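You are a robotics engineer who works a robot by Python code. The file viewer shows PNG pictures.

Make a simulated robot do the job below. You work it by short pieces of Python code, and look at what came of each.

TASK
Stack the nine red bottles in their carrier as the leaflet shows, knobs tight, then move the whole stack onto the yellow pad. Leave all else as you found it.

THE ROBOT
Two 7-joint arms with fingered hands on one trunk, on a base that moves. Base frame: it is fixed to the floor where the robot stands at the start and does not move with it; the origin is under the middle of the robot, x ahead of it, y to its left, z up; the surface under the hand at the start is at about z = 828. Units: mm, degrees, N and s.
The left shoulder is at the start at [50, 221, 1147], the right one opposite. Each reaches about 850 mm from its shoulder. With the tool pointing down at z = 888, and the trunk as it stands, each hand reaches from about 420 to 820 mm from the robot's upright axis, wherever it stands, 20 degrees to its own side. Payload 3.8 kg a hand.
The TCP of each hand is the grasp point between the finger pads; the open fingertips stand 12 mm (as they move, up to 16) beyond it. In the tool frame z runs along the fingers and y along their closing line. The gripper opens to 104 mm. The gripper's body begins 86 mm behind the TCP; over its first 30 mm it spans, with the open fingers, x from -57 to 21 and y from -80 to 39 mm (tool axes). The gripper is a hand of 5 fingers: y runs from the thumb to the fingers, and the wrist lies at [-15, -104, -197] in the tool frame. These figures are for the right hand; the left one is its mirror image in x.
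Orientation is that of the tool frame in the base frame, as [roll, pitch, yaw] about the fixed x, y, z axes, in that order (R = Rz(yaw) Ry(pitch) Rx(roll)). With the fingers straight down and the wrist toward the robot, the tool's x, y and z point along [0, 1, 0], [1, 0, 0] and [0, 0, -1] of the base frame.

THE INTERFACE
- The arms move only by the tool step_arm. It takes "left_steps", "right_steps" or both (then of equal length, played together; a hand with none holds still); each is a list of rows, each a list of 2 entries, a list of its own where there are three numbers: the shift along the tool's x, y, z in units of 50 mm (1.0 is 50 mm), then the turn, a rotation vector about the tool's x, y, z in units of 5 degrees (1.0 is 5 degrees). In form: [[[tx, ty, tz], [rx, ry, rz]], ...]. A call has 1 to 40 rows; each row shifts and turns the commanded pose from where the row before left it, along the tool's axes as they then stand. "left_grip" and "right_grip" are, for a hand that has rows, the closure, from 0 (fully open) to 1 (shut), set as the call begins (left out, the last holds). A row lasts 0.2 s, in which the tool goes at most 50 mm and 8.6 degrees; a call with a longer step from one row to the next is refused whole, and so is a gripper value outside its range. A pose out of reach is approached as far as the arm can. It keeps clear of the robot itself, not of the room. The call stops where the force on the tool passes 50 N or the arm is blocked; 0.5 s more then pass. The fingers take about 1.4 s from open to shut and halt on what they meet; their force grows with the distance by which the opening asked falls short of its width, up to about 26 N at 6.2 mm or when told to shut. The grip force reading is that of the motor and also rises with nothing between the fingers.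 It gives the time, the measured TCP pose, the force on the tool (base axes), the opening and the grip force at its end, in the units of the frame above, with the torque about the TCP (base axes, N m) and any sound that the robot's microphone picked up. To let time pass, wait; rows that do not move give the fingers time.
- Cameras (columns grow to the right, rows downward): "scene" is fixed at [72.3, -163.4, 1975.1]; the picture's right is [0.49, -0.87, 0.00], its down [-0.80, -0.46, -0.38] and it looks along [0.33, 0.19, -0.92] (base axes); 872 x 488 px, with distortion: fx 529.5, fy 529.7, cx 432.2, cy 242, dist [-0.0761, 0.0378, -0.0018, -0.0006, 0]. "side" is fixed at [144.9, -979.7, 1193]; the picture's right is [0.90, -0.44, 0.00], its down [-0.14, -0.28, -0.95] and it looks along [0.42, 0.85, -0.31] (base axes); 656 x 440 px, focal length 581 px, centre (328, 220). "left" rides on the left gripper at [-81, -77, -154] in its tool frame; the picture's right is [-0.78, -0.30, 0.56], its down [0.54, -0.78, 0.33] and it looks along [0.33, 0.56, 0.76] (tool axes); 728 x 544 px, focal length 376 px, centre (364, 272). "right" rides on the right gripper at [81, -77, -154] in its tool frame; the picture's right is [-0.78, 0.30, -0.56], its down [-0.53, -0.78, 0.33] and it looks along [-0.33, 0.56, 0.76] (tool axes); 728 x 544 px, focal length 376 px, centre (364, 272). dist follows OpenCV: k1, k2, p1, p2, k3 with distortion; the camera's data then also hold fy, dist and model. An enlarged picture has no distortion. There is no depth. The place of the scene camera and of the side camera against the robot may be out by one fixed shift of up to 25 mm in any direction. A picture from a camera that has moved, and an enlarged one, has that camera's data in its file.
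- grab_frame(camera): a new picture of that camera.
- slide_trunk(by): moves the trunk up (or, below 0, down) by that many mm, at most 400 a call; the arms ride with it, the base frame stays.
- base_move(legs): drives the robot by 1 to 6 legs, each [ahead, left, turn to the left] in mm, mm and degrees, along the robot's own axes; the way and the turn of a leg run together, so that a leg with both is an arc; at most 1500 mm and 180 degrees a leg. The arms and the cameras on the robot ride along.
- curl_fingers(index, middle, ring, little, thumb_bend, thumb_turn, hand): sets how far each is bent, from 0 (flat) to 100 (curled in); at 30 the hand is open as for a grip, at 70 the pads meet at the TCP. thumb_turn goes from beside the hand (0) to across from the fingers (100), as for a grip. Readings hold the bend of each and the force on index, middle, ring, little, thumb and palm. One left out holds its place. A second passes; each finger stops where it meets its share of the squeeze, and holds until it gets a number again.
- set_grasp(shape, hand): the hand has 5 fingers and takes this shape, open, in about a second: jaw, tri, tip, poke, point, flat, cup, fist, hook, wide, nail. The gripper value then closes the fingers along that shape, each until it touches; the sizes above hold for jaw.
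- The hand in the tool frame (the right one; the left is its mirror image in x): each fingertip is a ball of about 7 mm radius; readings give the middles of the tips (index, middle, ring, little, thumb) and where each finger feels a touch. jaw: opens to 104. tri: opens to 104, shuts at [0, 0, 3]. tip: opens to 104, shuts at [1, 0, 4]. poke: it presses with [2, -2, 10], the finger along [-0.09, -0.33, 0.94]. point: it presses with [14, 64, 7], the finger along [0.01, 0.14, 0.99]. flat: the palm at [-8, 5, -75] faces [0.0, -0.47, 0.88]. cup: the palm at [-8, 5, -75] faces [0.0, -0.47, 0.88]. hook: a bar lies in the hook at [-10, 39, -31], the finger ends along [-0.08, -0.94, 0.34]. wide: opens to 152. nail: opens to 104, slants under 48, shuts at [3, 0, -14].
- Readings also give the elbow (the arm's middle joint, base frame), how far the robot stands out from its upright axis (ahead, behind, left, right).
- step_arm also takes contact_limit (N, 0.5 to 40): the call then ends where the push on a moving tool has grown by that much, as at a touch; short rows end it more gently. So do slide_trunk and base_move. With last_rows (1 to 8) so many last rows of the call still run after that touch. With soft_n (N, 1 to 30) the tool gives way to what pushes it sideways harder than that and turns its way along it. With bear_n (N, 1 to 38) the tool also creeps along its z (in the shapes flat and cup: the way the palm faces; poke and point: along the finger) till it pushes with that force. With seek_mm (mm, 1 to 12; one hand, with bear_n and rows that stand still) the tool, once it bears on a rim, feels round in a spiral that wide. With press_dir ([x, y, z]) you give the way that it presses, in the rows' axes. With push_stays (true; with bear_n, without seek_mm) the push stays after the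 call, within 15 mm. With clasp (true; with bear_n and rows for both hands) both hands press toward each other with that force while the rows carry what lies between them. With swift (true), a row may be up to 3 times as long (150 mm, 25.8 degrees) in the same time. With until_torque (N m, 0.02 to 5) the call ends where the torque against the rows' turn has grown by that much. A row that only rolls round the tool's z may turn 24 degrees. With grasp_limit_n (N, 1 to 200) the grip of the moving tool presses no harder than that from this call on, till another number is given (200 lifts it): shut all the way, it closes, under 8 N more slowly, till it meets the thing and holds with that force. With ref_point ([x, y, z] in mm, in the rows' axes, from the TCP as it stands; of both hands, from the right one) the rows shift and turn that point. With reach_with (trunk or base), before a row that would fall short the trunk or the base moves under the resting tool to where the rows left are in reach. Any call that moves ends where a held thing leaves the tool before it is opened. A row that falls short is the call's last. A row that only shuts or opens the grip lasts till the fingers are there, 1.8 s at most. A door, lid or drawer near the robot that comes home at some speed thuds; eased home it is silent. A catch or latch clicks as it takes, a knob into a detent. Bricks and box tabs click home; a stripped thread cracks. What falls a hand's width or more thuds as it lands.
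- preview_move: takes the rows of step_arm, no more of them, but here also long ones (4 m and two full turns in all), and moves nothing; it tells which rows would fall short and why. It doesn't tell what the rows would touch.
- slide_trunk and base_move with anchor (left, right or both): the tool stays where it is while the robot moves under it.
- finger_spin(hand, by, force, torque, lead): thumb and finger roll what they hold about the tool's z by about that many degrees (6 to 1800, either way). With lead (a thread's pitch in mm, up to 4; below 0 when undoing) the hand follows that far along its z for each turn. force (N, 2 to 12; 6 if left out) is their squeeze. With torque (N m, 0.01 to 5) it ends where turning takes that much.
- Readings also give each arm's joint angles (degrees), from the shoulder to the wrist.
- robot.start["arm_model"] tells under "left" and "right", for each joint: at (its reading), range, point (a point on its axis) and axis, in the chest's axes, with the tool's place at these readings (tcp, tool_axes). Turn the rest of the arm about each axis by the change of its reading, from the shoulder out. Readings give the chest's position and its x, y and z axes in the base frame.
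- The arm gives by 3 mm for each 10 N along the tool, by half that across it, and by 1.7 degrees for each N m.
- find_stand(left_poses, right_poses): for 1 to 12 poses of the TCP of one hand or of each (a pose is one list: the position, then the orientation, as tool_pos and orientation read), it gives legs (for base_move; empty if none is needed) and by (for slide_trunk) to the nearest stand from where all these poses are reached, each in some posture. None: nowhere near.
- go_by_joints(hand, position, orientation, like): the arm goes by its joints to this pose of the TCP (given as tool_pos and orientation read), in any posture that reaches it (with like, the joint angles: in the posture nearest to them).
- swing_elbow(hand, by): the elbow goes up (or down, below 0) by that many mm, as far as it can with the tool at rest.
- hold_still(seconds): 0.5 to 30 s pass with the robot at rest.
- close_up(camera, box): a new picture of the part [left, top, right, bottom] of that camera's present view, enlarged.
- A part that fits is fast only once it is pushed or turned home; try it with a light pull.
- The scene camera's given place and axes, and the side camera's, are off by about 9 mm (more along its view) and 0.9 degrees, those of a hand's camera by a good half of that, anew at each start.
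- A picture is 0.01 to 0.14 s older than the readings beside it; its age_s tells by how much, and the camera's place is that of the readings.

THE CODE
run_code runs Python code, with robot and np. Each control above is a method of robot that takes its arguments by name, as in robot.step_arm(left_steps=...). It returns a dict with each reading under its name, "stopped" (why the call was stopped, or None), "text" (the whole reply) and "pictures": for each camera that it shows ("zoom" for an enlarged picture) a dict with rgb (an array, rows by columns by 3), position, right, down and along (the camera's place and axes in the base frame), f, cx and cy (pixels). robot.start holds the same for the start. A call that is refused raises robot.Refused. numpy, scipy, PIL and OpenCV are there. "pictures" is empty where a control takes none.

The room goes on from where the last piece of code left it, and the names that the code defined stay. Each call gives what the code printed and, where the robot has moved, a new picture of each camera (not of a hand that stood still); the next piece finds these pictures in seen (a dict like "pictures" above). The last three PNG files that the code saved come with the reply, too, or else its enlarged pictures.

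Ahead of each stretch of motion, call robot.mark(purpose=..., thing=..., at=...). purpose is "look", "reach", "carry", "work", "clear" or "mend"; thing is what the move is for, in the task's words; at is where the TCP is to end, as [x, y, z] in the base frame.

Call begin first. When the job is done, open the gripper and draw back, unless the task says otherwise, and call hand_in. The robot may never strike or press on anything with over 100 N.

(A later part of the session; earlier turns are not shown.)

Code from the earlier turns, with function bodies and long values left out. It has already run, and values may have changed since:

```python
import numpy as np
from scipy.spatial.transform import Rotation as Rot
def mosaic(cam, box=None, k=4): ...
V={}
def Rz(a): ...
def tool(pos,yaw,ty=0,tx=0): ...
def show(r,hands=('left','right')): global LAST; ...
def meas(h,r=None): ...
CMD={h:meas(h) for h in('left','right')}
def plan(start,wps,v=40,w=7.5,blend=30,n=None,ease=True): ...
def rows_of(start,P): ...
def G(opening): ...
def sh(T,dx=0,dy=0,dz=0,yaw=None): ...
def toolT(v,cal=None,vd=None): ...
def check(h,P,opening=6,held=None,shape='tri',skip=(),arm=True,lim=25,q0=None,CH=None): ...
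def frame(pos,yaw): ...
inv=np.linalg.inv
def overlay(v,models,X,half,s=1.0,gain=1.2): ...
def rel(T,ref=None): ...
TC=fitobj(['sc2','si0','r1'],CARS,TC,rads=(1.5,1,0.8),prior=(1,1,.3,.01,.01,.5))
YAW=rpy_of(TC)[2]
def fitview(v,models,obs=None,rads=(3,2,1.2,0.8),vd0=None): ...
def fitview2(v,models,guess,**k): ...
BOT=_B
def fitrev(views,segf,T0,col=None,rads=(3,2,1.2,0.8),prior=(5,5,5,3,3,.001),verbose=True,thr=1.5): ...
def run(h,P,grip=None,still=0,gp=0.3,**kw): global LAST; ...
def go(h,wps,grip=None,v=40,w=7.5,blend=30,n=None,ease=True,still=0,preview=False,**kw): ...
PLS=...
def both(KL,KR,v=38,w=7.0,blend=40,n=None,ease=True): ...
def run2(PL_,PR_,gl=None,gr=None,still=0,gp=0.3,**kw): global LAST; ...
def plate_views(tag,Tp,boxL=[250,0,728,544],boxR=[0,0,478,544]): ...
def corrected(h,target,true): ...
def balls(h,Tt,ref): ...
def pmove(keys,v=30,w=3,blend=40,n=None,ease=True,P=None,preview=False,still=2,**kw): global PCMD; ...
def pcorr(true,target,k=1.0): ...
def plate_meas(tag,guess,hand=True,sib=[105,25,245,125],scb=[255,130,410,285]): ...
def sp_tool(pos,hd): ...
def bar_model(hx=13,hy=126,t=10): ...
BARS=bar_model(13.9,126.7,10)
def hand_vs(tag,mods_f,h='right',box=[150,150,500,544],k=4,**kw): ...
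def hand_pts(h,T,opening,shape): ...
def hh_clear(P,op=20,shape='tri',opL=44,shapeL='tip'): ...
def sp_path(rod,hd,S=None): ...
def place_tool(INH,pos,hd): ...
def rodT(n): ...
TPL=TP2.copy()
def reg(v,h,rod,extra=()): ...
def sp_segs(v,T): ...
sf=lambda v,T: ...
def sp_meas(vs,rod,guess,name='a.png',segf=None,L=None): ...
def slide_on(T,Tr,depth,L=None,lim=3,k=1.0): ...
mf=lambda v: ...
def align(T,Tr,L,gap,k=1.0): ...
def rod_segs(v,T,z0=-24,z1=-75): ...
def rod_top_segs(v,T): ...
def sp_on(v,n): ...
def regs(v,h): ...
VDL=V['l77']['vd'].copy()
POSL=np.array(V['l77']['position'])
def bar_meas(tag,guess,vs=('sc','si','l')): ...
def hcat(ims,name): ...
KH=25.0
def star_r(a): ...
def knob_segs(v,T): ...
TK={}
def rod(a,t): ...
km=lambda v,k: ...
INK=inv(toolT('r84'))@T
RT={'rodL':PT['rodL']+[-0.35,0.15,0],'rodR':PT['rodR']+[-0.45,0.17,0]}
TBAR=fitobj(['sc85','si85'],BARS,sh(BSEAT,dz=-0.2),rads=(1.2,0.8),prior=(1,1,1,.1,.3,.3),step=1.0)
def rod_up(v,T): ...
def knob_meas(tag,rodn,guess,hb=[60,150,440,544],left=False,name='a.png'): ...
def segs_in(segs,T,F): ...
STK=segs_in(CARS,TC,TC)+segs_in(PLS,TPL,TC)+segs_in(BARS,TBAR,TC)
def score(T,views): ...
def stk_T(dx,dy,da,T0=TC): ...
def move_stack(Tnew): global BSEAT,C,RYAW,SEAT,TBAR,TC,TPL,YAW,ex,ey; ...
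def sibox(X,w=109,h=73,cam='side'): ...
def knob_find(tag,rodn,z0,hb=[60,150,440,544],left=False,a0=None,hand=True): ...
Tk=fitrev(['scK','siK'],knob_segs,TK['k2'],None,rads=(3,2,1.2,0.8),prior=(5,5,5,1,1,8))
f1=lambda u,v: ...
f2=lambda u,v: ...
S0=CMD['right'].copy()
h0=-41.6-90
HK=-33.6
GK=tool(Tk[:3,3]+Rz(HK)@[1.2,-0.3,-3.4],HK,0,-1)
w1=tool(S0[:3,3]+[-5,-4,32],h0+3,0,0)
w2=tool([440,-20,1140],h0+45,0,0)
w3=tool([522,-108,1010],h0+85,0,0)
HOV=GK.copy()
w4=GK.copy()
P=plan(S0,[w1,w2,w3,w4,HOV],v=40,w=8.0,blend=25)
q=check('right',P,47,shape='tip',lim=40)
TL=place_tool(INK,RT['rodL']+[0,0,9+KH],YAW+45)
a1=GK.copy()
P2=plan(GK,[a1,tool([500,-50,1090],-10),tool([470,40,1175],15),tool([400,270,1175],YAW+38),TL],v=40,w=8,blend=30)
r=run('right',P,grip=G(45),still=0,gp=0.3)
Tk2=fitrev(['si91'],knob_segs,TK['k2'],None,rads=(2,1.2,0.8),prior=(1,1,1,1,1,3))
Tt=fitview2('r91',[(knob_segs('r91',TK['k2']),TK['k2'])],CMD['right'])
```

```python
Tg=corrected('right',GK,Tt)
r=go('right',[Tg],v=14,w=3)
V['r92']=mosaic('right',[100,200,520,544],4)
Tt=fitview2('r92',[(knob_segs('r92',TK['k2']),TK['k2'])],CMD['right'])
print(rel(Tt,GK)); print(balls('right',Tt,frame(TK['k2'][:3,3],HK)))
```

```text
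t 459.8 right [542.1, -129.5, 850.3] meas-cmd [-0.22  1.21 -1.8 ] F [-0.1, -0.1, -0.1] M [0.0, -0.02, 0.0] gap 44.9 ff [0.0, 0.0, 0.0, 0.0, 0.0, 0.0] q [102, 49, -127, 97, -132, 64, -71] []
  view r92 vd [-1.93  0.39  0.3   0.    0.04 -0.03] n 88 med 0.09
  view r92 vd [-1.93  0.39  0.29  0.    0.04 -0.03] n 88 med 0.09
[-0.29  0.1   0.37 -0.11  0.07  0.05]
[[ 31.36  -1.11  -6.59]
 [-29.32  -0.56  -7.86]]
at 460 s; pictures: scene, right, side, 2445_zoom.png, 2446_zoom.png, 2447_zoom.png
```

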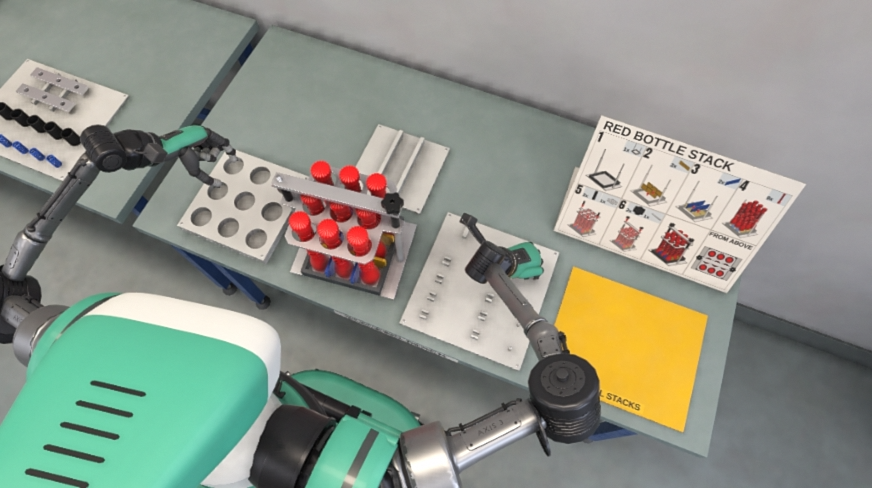

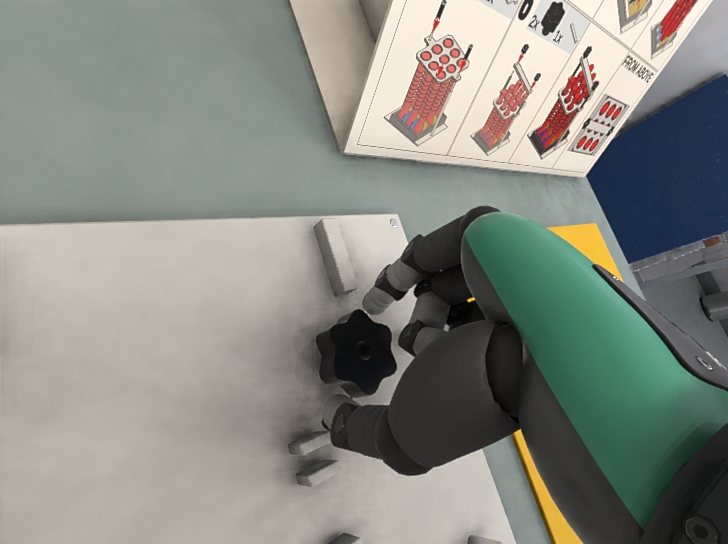

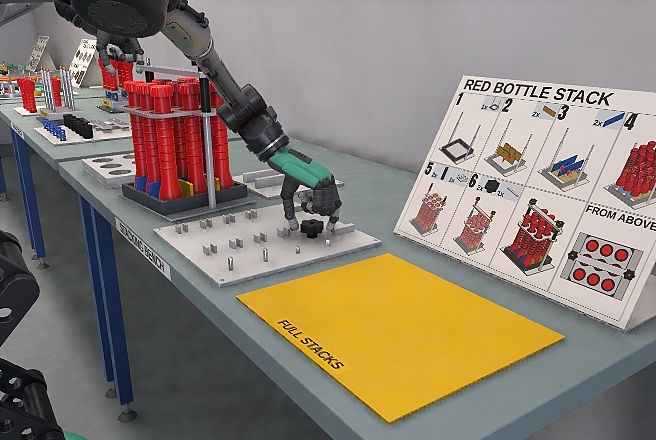

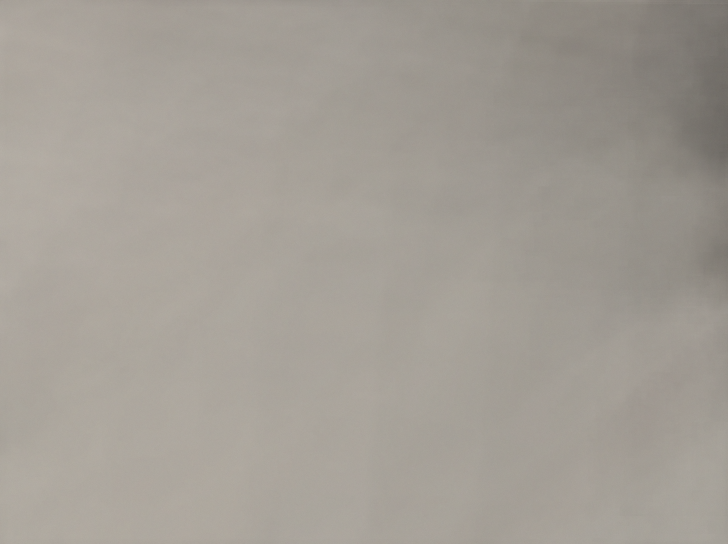

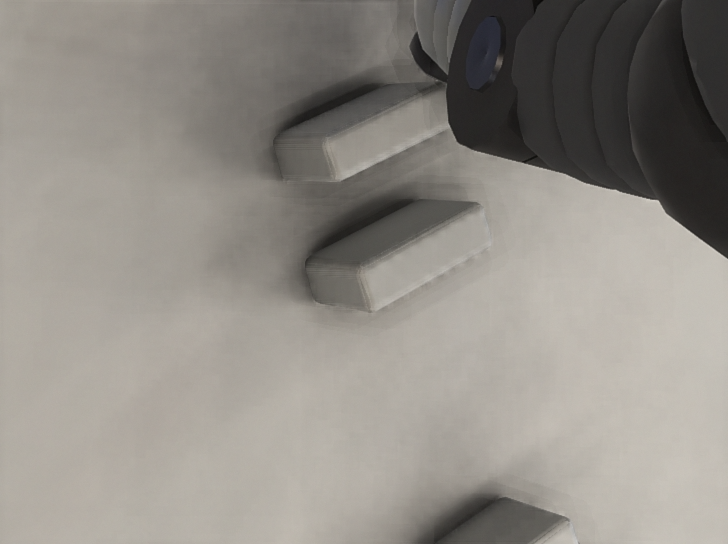

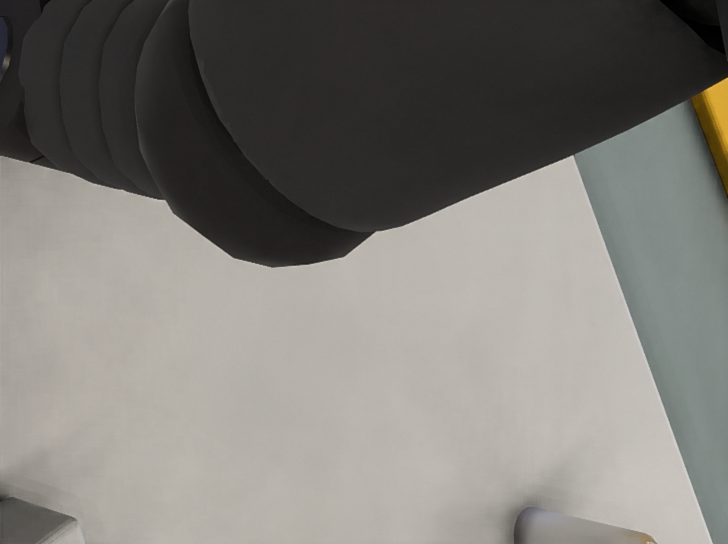

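```python
r=run('right',[],grip=1.0,still=1,grasp_limit_n=9)
print(r['right_fingertips'],r.get('right_touch'))
V['r93']=mosaic('right',[200,250,460,450],4); V['si93']=mosaic('side',[260,185,369,258],6)
V['r93']['vd']=V['r92']['vd'].copy(); V['r93']['vd'][:3]+=V['r92']['position']-V['r93']['position']
Tk3=fitrev(['r93','si93'],knob_segs,TK['k2'],None,rads=(3,2,1.2,0.8),prior=(3,3,3,3,3,8))
Tt=toolT('r93'); INK1=INK.copy(); INK=inv(Tt)@Tk3; print(rel(Tk3,TK['k2'])); print(INK)
hcat([overlay('r93',[(knob_segs('r93',Tk3),Tk3)],Tk3[:3,3],(300,260),s=1.0,gain=1.5),overlay('si93',[(knob_segs('si93',Tk3),Tk3)],Tk3[:3,3],(170,150),s=1.75,gain=1.5)],'a.png')
```

```text
t 461.1 right [542.2, -129.4, 850.5] meas-cmd [-0.05  0.94 -1.06] F [-0.6, -0.2, 0.0] M [0.02, 0.03, -0.02] gap 33.7 ff [8.3, 0.0, 0.0, 0.1, 8.3, 0.0] q [102, 49, -127, 97, -132, 64, -71] []
[[0.0, 21.8, 3.9], [-7.6, -3.3, -51.6], [-25.3, -6.5, -60.7], [-36.2, -6.9, -66.4], [-0.3, -23.8, 3.2]] [[0.4, 17.5, 4.8], None, None, None, [-0.5, -19.7, 2.9]]
  fit ['r93 n=83 med=0.12', 'si93 n=96 med=0.11'] d [ 0.47 -0.19  0.14  0.16  0.32 -0.47]
[ 0.48 -0.16  0.14  0.14  0.33 -0.47]
[[ 0.49  0.87  0.01  0.64]
 [ 0.87 -0.49  0.02 -0.77]
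 [ 0.02 -0.01 -1.   -3.93]
 [ 0.    0.    0.    1.  ]]
at 461 s; pictures: scene, right, side, a.png
```

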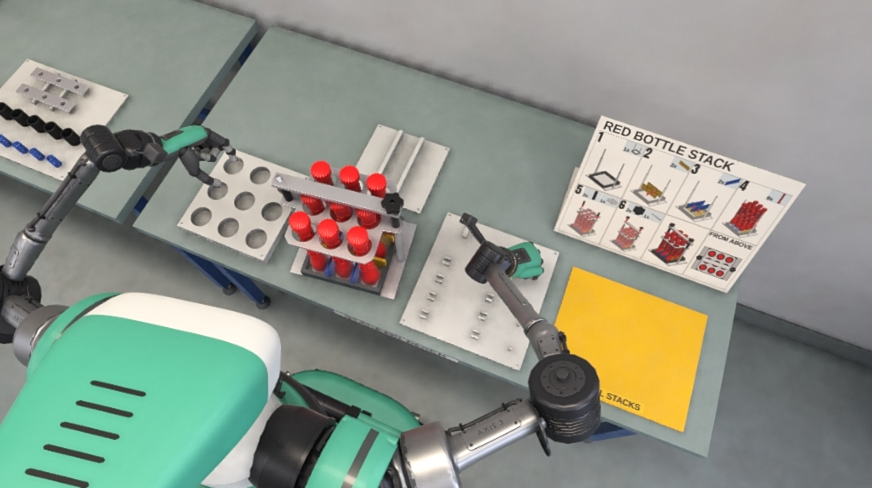

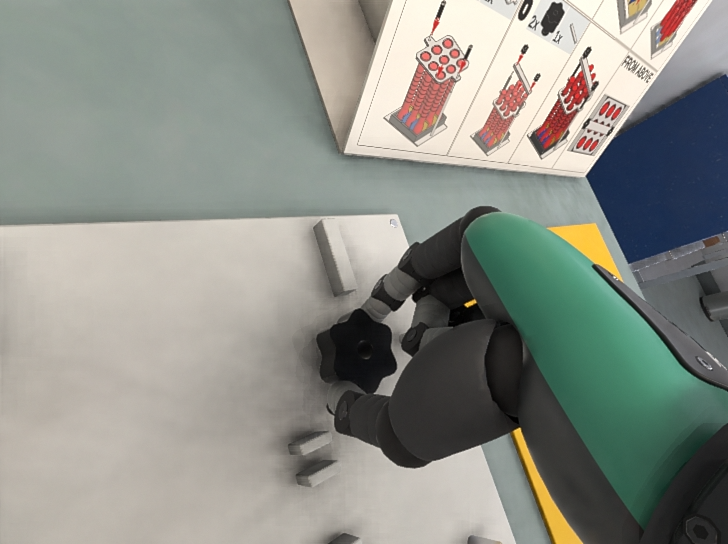

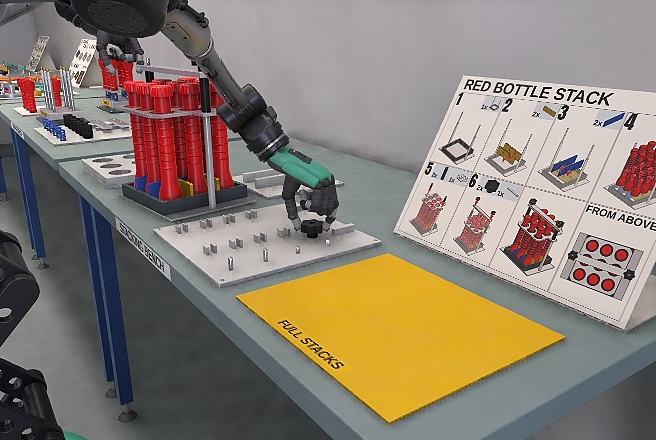

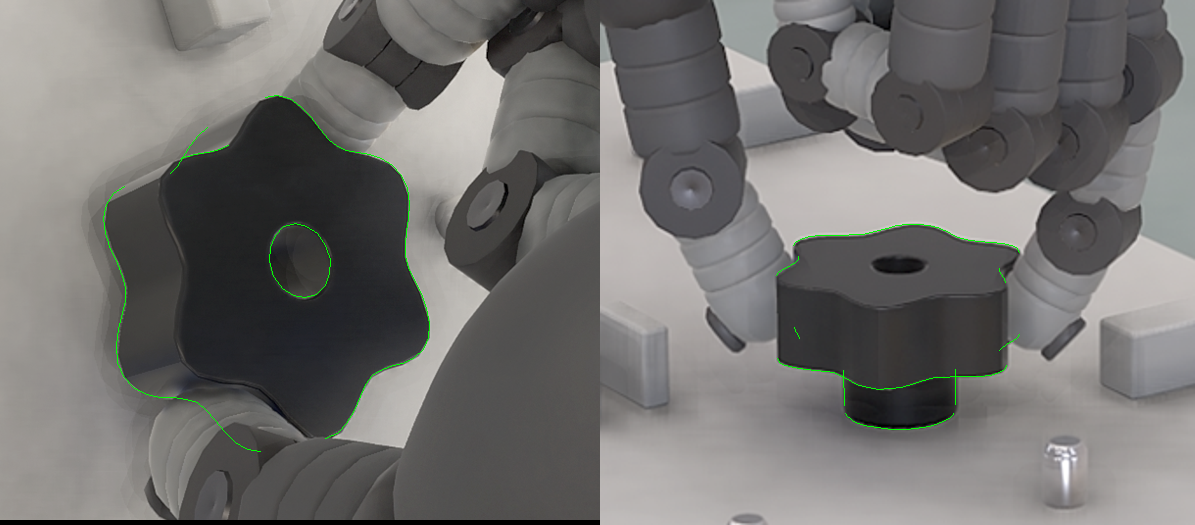

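```python
def knob_meas(tag,rodn,guess,hb=[60,150,440,544],left=False,name='a.png'):
    vs=['r'+tag,'si'+tag]
    V['r'+tag]=mosaic('right',hb,4); V['si'+tag]=mosaic('side',sibox(RT[rodn]),6)
    mods=[(PLS,TPL),(BARS*2,TBAR)]
    Tt=fitview2('r'+tag,mods,CMD['right'])
    if left:
        V['l'+tag]=mosaic('left',[480,0,728,300],4); V['l'+tag]['vd']=VDL.copy(); V['l'+tag]['vd'][:3]+=POSL-V['l'+tag]['position']; vs.append('l'+tag)
    T=fitrev(vs,knob_segs,guess if guess is not None else Tt@INK,None,rads=(3,2,1.2,0.8),prior=(5,5,5,4,4,8))
    F=frame(RT[rodn],YAW); print('top',(inv(F)@T[:,3])[:3],'bottom',(inv(F)@T@[0,0,-KH,1])[:3],'angles',rel(T,F)[3:],'tool',rel(Tt,F))
    R_=frame(RT[rodn],YAW)
    hcat([overlay(v,[(knob_segs(v,T),T),(rod_up(v,R_),R_),(BARS,TBAR)],T[:3,3]-[0,0,18],(300,280) if v[0] in 'rl' else (150,140),s=1.0 if v[0] in 'rl' else 2.0*2,gain=1.5).resize((600,560)) for v in vs],name)
    return T,Tt
HL=YAW+40
TL=place_tool(INK,RT['rodL']+[0,0,10+KH],HL)
S0=CMD['right'].copy(); a1=S0.copy(); a1[:3,3]+=[0,0,60]; a5=TL.copy(); a5[:3,3]+=[0,0,18]
P=plan(S0,[a1,tool([505,-55,1090],-10,0,-1),tool([470,40,1172],12,0,-1),tool([398,275,1172],HL-6,0,-1),a5,TL],v=40,w=8,blend=30)
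print(len(P)); check('right',P,30,shape='tip',lim=40,held=[[0,0,3,21],[0,0,14,10]]); print(hh_clear(P,30,'tip'))
pv=robot.preview_move(right_steps=rows_of(S0,P))['text'].split('\n')[0]; print(pv)
if pv.startswith('every row'):
    robot.mark(purpose='carry',thing='second knob',at=TL[:3,3].round(1).tolist())
    r=run('right',P)
    T,Tt=knob_meas('94','rodL',None,hb=[60,150,500,544],left=True)
```

```text
20
  check right rows 20 joint margin 26 q_end [ 113.    9.  -89.   90.  -95.   63. -140.] [((6.9, 19.0), ('held', 'rodLup')), ((23.4, 19.0), ('held', 'barL')), ((24.6, 19.0), ('thumb', 'rodLup')), ((26.1, 19.0), ('fingers', 'rodLup')), ((33.0, 11.3), ('held', 'k1')), ((33.4, 19.0), ('held', 'spL')), ((36.6, 19.0), ('thumb', 'barL')), ((36.7, 19.0), ('fingers', 'barL'))]
68
every row is in reach
 t 465.6 right [378.6, 331.5, 1137.6] meas-cmd [0.01 2.12 0.24] F [0.1, 0.1, 0.1] M [-0.03, 0.02, 0.01] gap 33.6 ff [8.3, 0.0, 0.0, 0.1, 8.2, 0.1] q [118, 8, -94, 90, -91, 59, -139] []
  view r94 vd [ 1.03  0.25  0.69  0.01 -0.18  0.05] n 678 med 0.14
  view r94 vd [ 1.08  0.27  0.68  0.   -0.17  0.05] n 679 med 0.15
  fit ['r94 n=82 med=0.21', 'si94 n=93 med=0.21', 'l94 n=83 med=0.36'] d [ 0.97  0.38 -1.68 -1.73  0.35 -0.43]
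top [ 1.45  2.9  33.13] bottom [1.11 2.19 8.14] angles [ 0.14  1.79 68.78] tool [  1.48   2.85  30.9  178.61  -0.37 129.66]
at 466 s; pictures: scene, right, side, a.png
```

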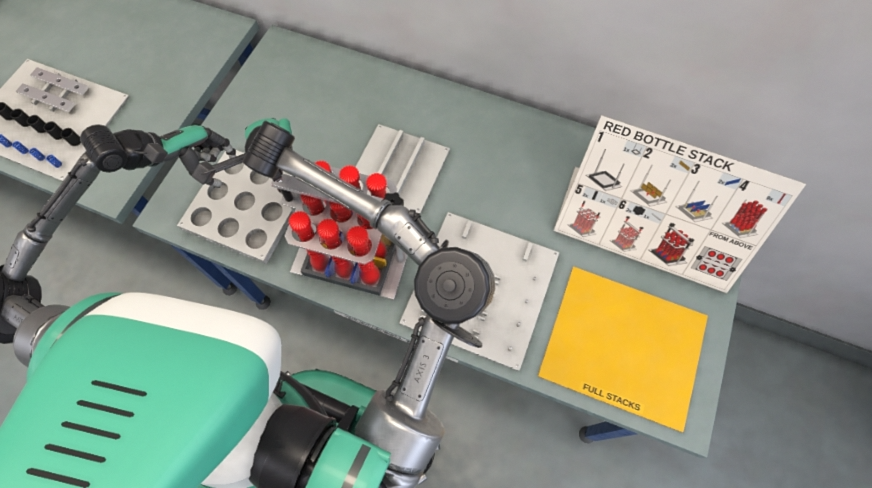

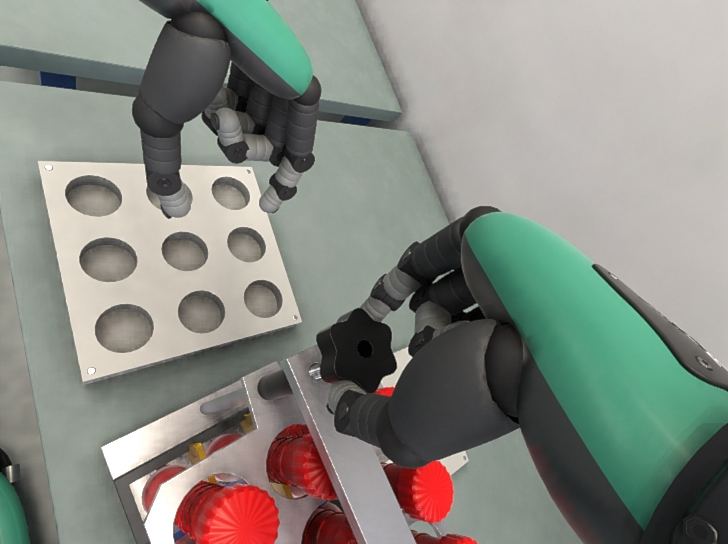

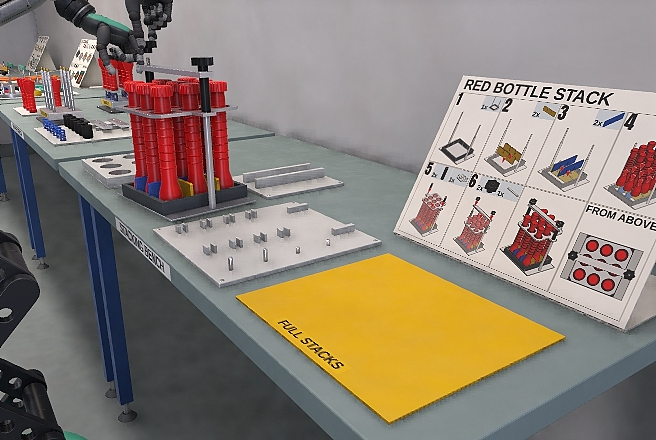

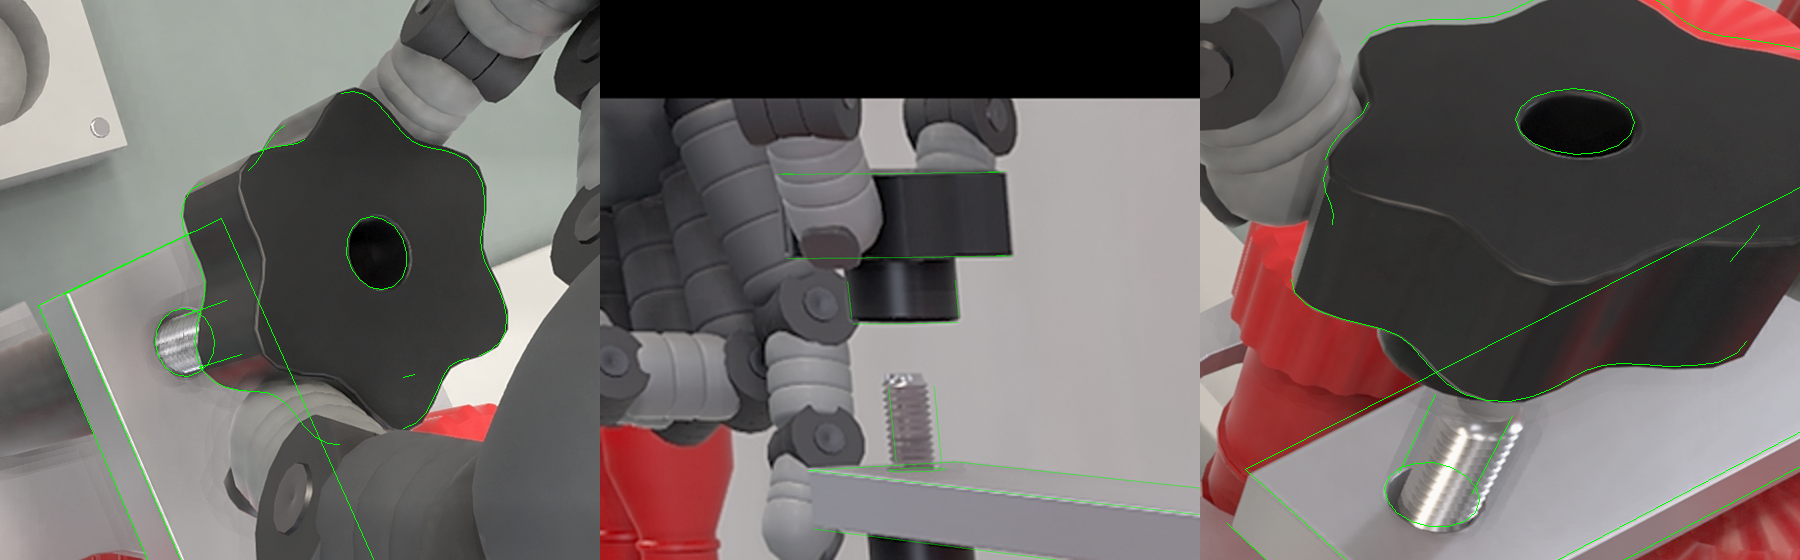

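```python
V['l94']=mosaic('left',[440,0,728,500],4); V['l94']['vd']=VDL.copy(); V['l94']['vd'][:3]+=POSL-V['l94']['position']; print(V['l94']['vd'])
fitview('l94',[(STK,TC),(BARS,TBAR)],vd0=V['l94']['vd'].copy()); print(V['l94']['vd'])
R_=frame(RT['rodL'],YAW)
T=fitrev(['r94','si94','l94'],knob_segs,T,None,rads=(2,1.2,0.8),prior=(5,5,5,4,4,8))
print('bottom',(inv(R_)@T@[0,0,-KH,1])[:3],'angles',rel(T,R_)[3:])
Tr=fitrev(['r94','si94','l94'],rod_up,R_,None,rads=(2,1.2,0.8),prior=(3,3,.001,.001,.001,.001)); print(rel(Tr,R_))
hcat([overlay(v,[(knob_segs(v,T),T),(rod_up(v,Tr),Tr),(BARS,TBAR)],RT['rodL'],(220,220) if v[0] in 'rl' else (80,80),s=1.4 if v[0] in 'rl' else 3.85,gain=1.3) for v in ['r94','si94','l94']],'a.png')
```

```text
[ 1.26  0.18 -1.64 -0.08  0.09 -0.02]
  view l94 vd [ 1.23 -0.05 -1.57  0.01 -0.15 -0.09] n 940 med 0.16
[ 1.23 -0.05 -1.57  0.01 -0.15 -0.09]
  fit ['r94 n=81 med=0.10', 'si94 n=86 med=0.24', 'l94 n=85 med=0.16'] d [ 0.05 -0.13  0.26  1.18  0.51  0.39]
bottom [1.04 2.61 8.4 ] angles [ 0.78  0.67 69.18]
  fit ['r94 n=13 med=0.43', 'si94 n=16 med=0.27', 'l94 n=14 med=0.15'] d [-1.11 -0.23 -0.    0.    0.   -0.  ]
[-1.13  0.06 -0.    0.   -0.   -0.  ]
at 466 s; pictures: a.png
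```

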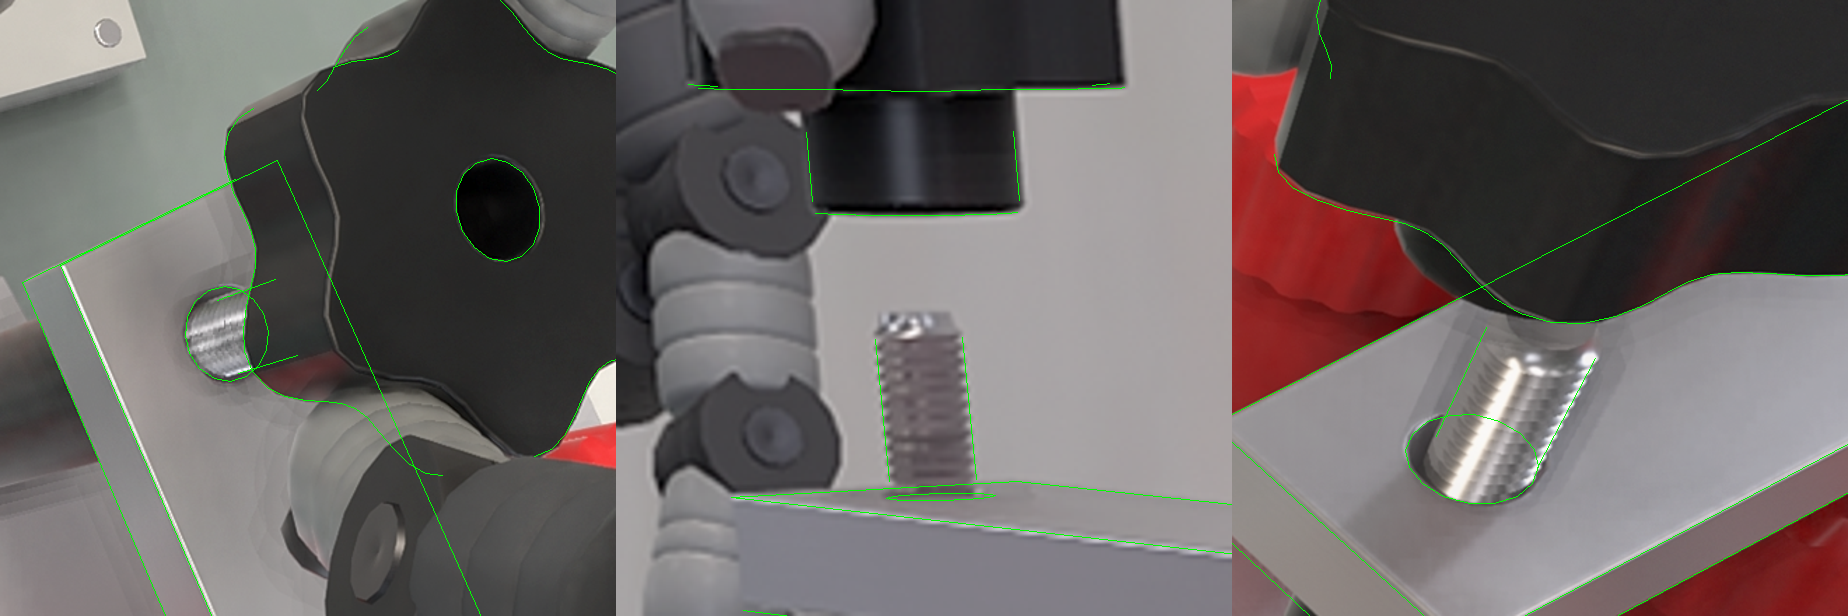

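```python
RT['rodL']=Tr[:3,3].copy(); VDL=V['l94']['vd'].copy(); POSL=V['l94']['position'].copy()
def knob_fix(T,z):
    """command that brings the held knob upright with its underside z over the left rod's tip"""
    b=(T@[0,0,-KH,1])[:3]; R=Rot.from_rotvec(np.cross(T[:3,2],[0,0,1])).as_matrix()
    D_=np.eye(4); D_[:3,:3]=R; D_[:3,3]=RT['rodL']+[0,0,z]-R@b
    return D_@CMD['right']
Tg=knob_fix(T,2.0)
r=go('right',[Tg],n=2,ease=False)
T,Tt=knob_meas('95','rodL',None,hb=[60,150,500,544],left=True)
```

```text
t 466.4 right [376.0, 327.6, 1129.8] meas-cmd [-0.8   0.83 -1.22] F [0.2, 0.1, -0.3] M [0.0, -0.01, 0.02] gap 33.6 ff [8.3, 0.1, 0.1, 0.0, 8.1, 0.1] q [117, 9, -94, 92, -92, 58, -138] []
  view r95 vd [ 1.94  0.58  0.73  0.04 -0.12 -0.03] n 615 med 0.12
  view r95 vd [-1.5  -0.39 -0.73 -0.03  0.02 -0.06] n 389 med 0.10
  fit ['r95 n=82 med=0.12', 'si95 n=89 med=0.17', 'l95 n=86 med=0.15'] d [ 1.14  0.09 -1.38 -0.06  0.99  0.06]
top [-0.11 -0.15 27.03] bottom [-0.23  0.05  2.03] angles [ 0.42 -0.35 69.66] tool [ -0.13   0.16  24.51 177.87  -0.15 130.06]
at 466 s; pictures: scene, right, side, a.png
```

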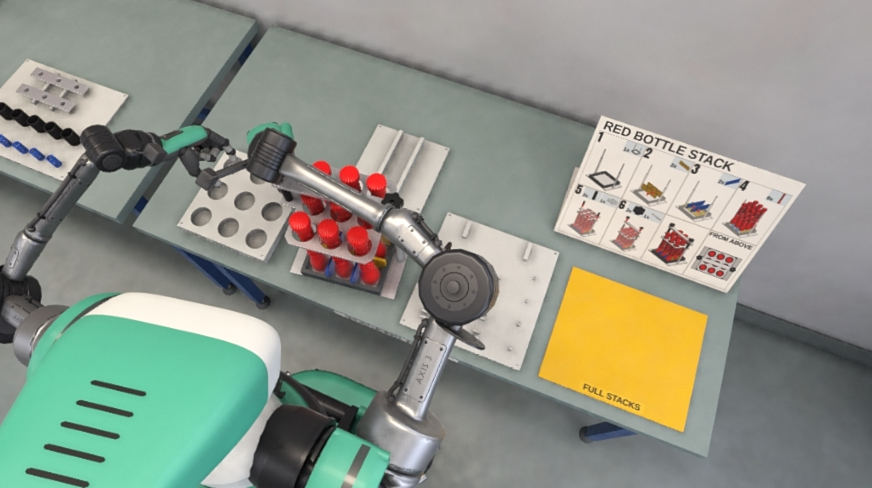

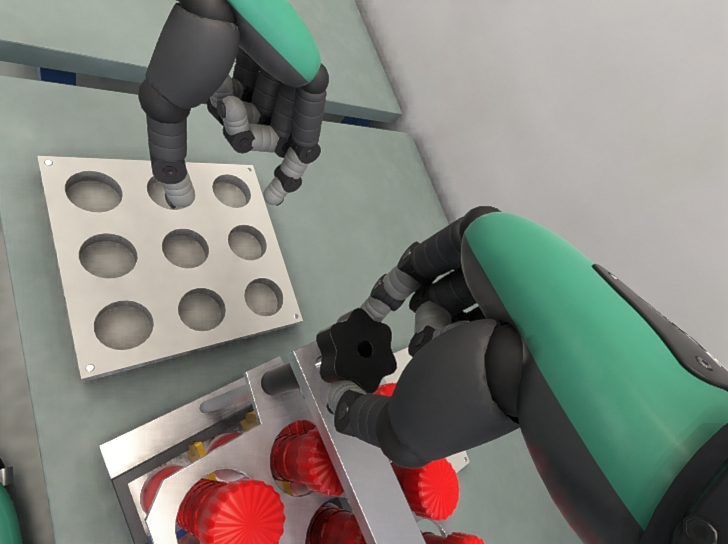

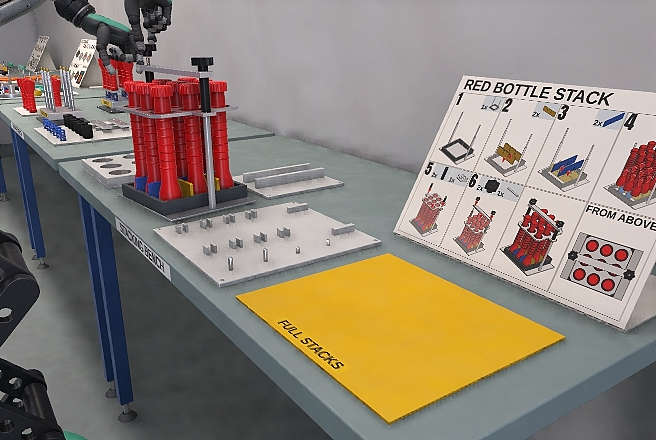

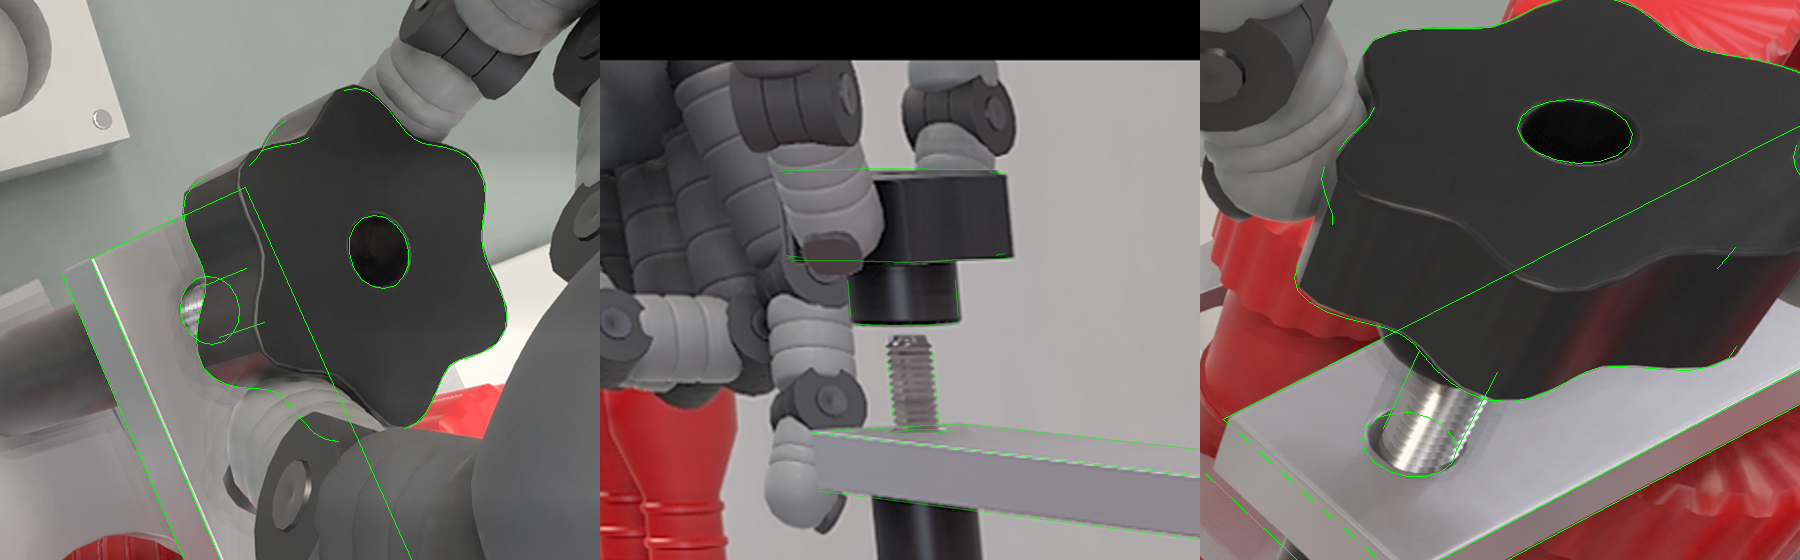

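```python
Tg=CMD['right'].copy(); Tg[:3,3]+=[0.1,0,-14.2]
r=go('right',[Tg],n=6,ease=False,contact_limit=2.5)
print(r['stopped'])
T,Tt=knob_meas('96','rodL',None,hb=[60,150,500,544],left=True)
print('gap to bar',(T@[0,0,-KH,1])[2]-TBAR[2,3])
```

```text
t 468.5 right [376.5, 327.8, 1116.6] meas-cmd [-0.16  0.78  0.03] F [0.1, 0.9, 1.1] M [0.0, 0.0, 0.0] gap 33.0 ff [8.9, 0.0, 0.1, 0.0, 8.5, 0.0] q [116, 9, -95, 93, -94, 56, -137] ["stopped in row 6 (right hand): the force on the tool changed by as much as was asked; the commanded pose now lies on the row's line, as far along as the tool got"]
stopped in row 6 (right hand): the force on the tool changed by as much as was asked; the commanded pose now lies on the row's line, as far along as the tool got
  view r96 vd [ 0.35  0.24 -0.52 -0.   -0.16 -0.05] n 578 med 0.20
  view r96 vd [ 0.35  0.22 -0.5  -0.   -0.16 -0.05] n 576 med 0.19
  fit ['r96 n=83 med=0.23', 'si96 n=90 med=0.23', 'l96 n=85 med=0.13'] d [ 0.07  0.19  0.77 -0.19  1.15 -0.02]
top [-0.04 -0.14 13.97] bottom [ -0.18  -0.06 -11.03] angles [ 0.35 -0.06 69.53] tool [  0.96  -0.21   9.31 177.89   0.1  130.01]
gap to bar 5.3983183309669585
at 468 s; pictures: scene, right, side, a.png
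```

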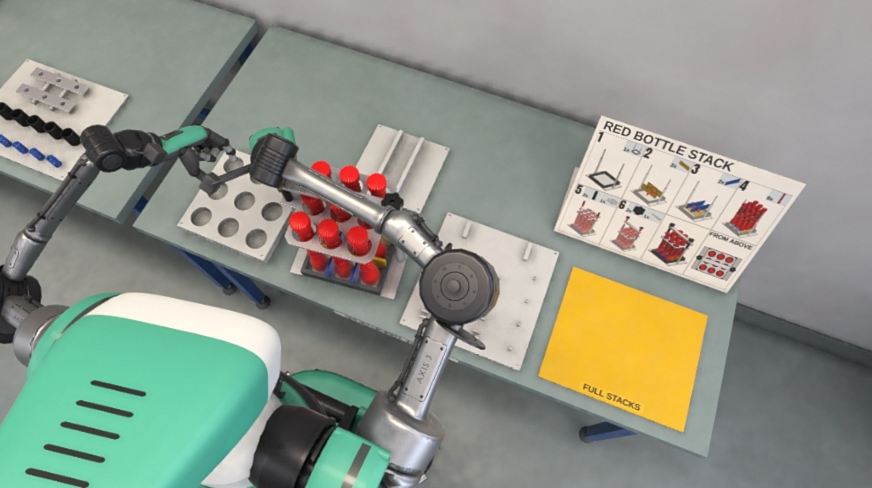

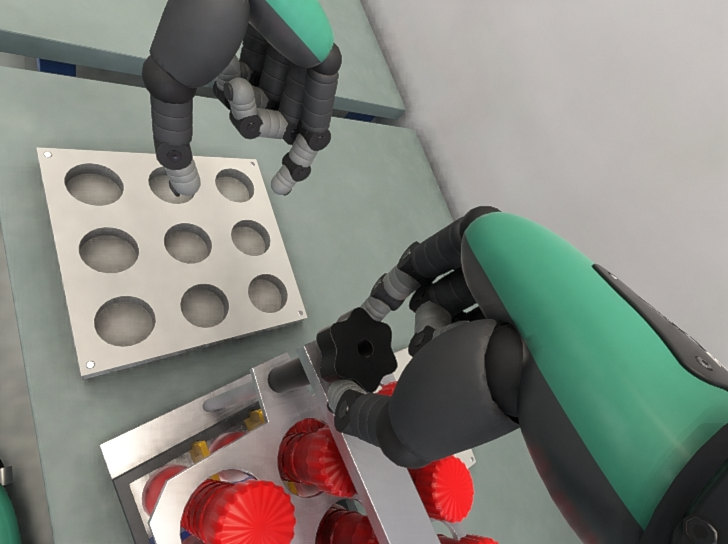

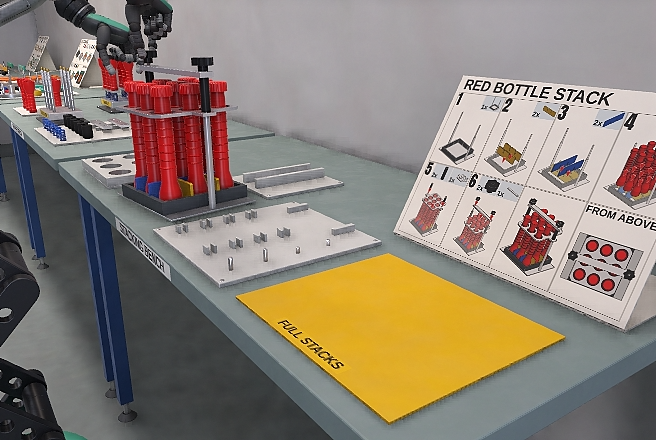

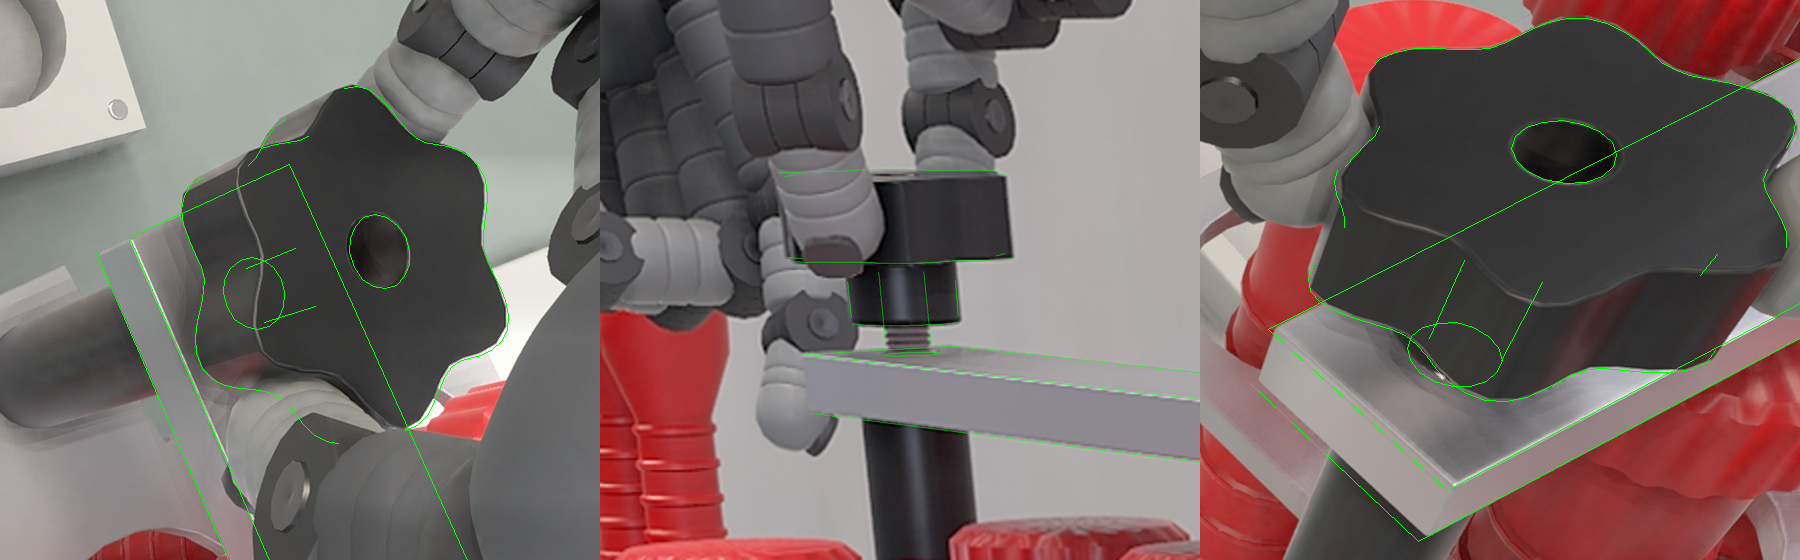

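```python
robot.mark(purpose='work',thing='second knob',at=[376.5,327.8,1112.8])
r=robot.finger_spin(hand='right',by=1000,lead=1.25,force=6)
show(r,('right',)); print(r['right_fingertips'])
CMD['right']=meas('right')
T,Tt=knob_find('K2a','rodL',-15.0,hb=[60,150,500,544],left=True)
```

```text
t 516.1 stopped: None
  right [375.8, 327.8, 1113.9] [178.0, 0.0, 144.7] F [0.2, 0.3, 0.6] M [-0.03, 0.06, -0.01] gap 39.7 gf 0.0 ff [0.4, 0.0, 0.1, 0.0, 0.1, 0.0] q [116.1, 9.5, -95.5, 93.1, -94.4, 56.2, -136.9]
   ['fingers rolled: 998.0', 'strokes: 24']
[[8.7, 27.4, 5.1], [-8.3, -2.8, -51.1], [-24.9, -6.0, -57.1], [-37.3, -6.8, -65.4], [-8.7, -26.9, 2.8]]
  view rK2a vd [ 0.48  0.59 -0.5   0.04 -0.21 -0.06] n 889 med 0.19
  view rK2a vd [ 0.57  0.59 -0.59  0.04 -0.2  -0.05] n 888 med 0.19
  fit ['rK2a n=81 med=0.13', 'siK2a n=92 med=0.11', 'lK2a n=84 med=0.15'] d [-0.02 -0.14 -0.64  0.05  0.12  0.96]
bottom [ -0.1   -0.1  -15.64] gap to bar 0.78 angles [ 0.13 -0.   55.96] tool [  1.22  -1.03   6.44 177.79   0.03 129.91]
at 516 s; pictures: scene, right, side, a.png
```

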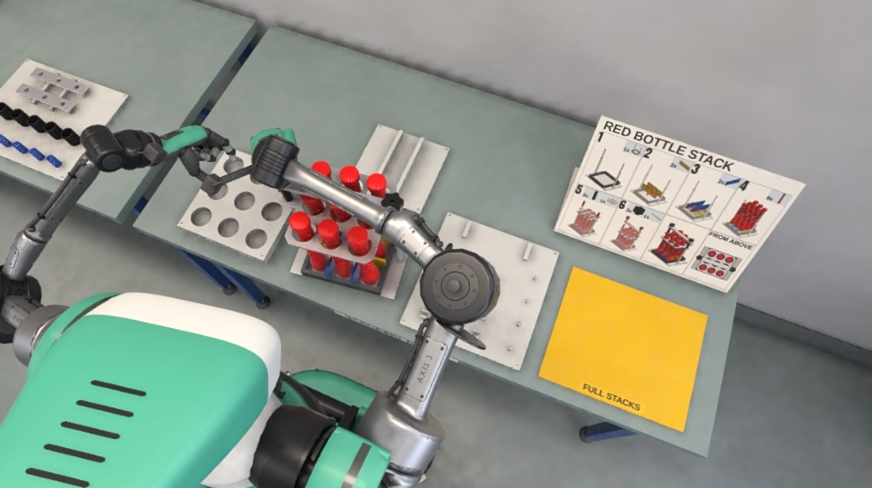

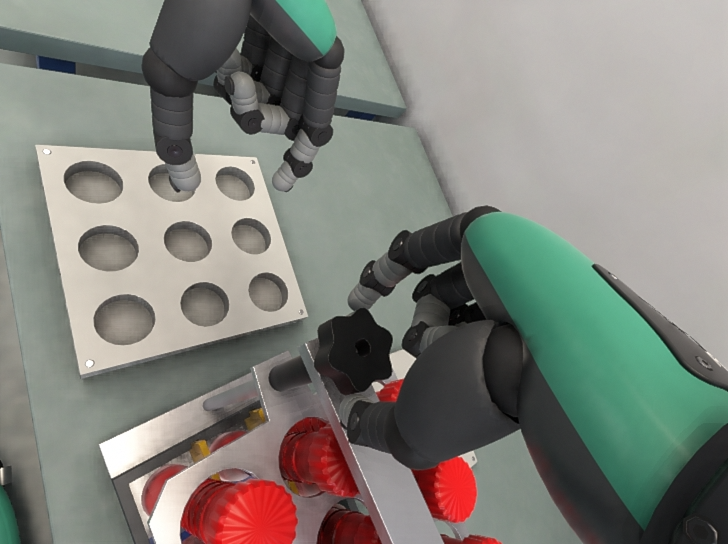

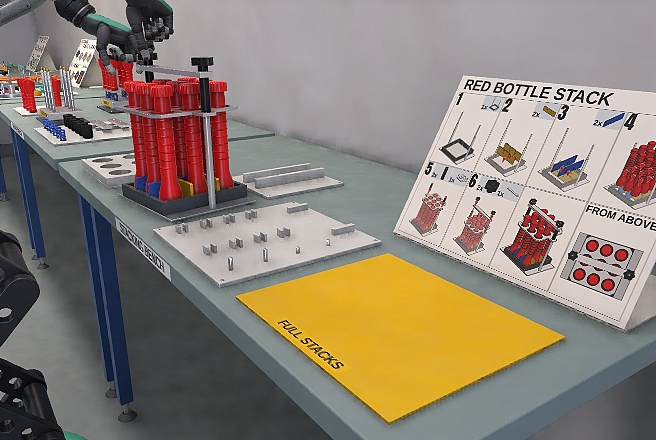

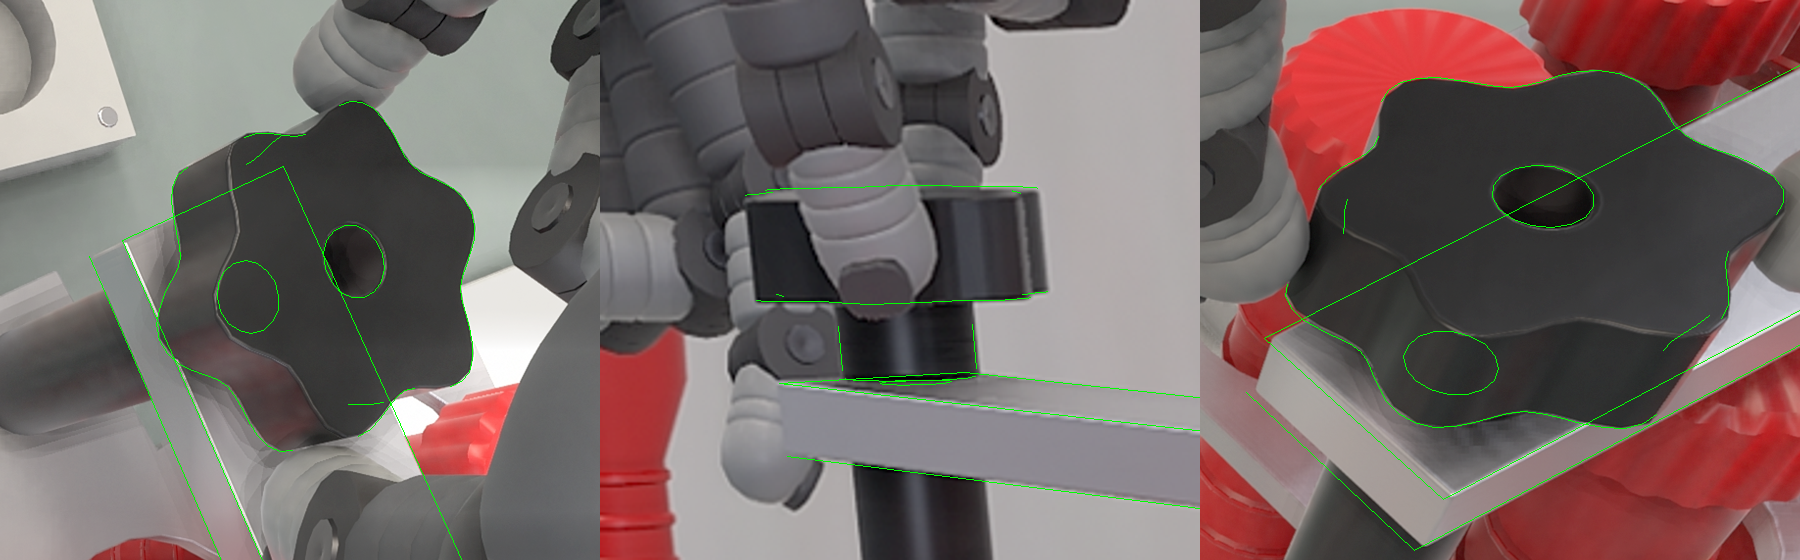

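```python
r=robot.finger_spin(hand='right',by=260,lead=1.25,force=6)
show(r,('right',)); print(r['right_fingertips'])
CMD['right']=meas('right')
T,Tt=knob_find('K2b','rodL',-16.3,hb=[60,150,500,544],left=True)
```

```text
t 547.2 stopped: None
  right [379.7, 326.8, 1112.4] [177.7, -0.6, 129.8] F [-0.9, -0.5, -0.1] M [0.0, 0.01, 0.01] gap 50.8 gf 0.0 ff [0.0, 0.0, 0.0, 0.1, 0.0, 0.0] q [116.8, 6.9, -95.1, 93.8, -102.0, 64.1, -117.9]
   ['fingers rolled: 260.0', 'strokes: 7']
[[-0.1, 32.7, 4.2], [-9.3, -4.4, -47.0], [-24.8, -7.2, -55.8], [-35.8, -8.5, -61.7], [-1.1, -33.7, 3.1]]
  view rK2b vd [ 0.71 -0.39  0.12  0.12 -0.24 -0.04] n 901 med 0.21
  view rK2b vd [ 0.7  -0.38  0.3   0.11 -0.22 -0.03] n 893 med 0.21
  fit ['rK2b n=82 med=0.17', 'siK2b n=92 med=0.08', 'lK2b n=88 med=0.13'] d [-0.04 -0.07  0.13 -0.25  0.11 -1.66]
bottom [ -0.13  -0.15 -16.17] gap to bar 0.26 angles [-0.06  0.27 38.34] tool [  3.2   -1.96   5.98 177.42  -0.48 115.11]
at 547 s; pictures: scene, right, side, a.png
```

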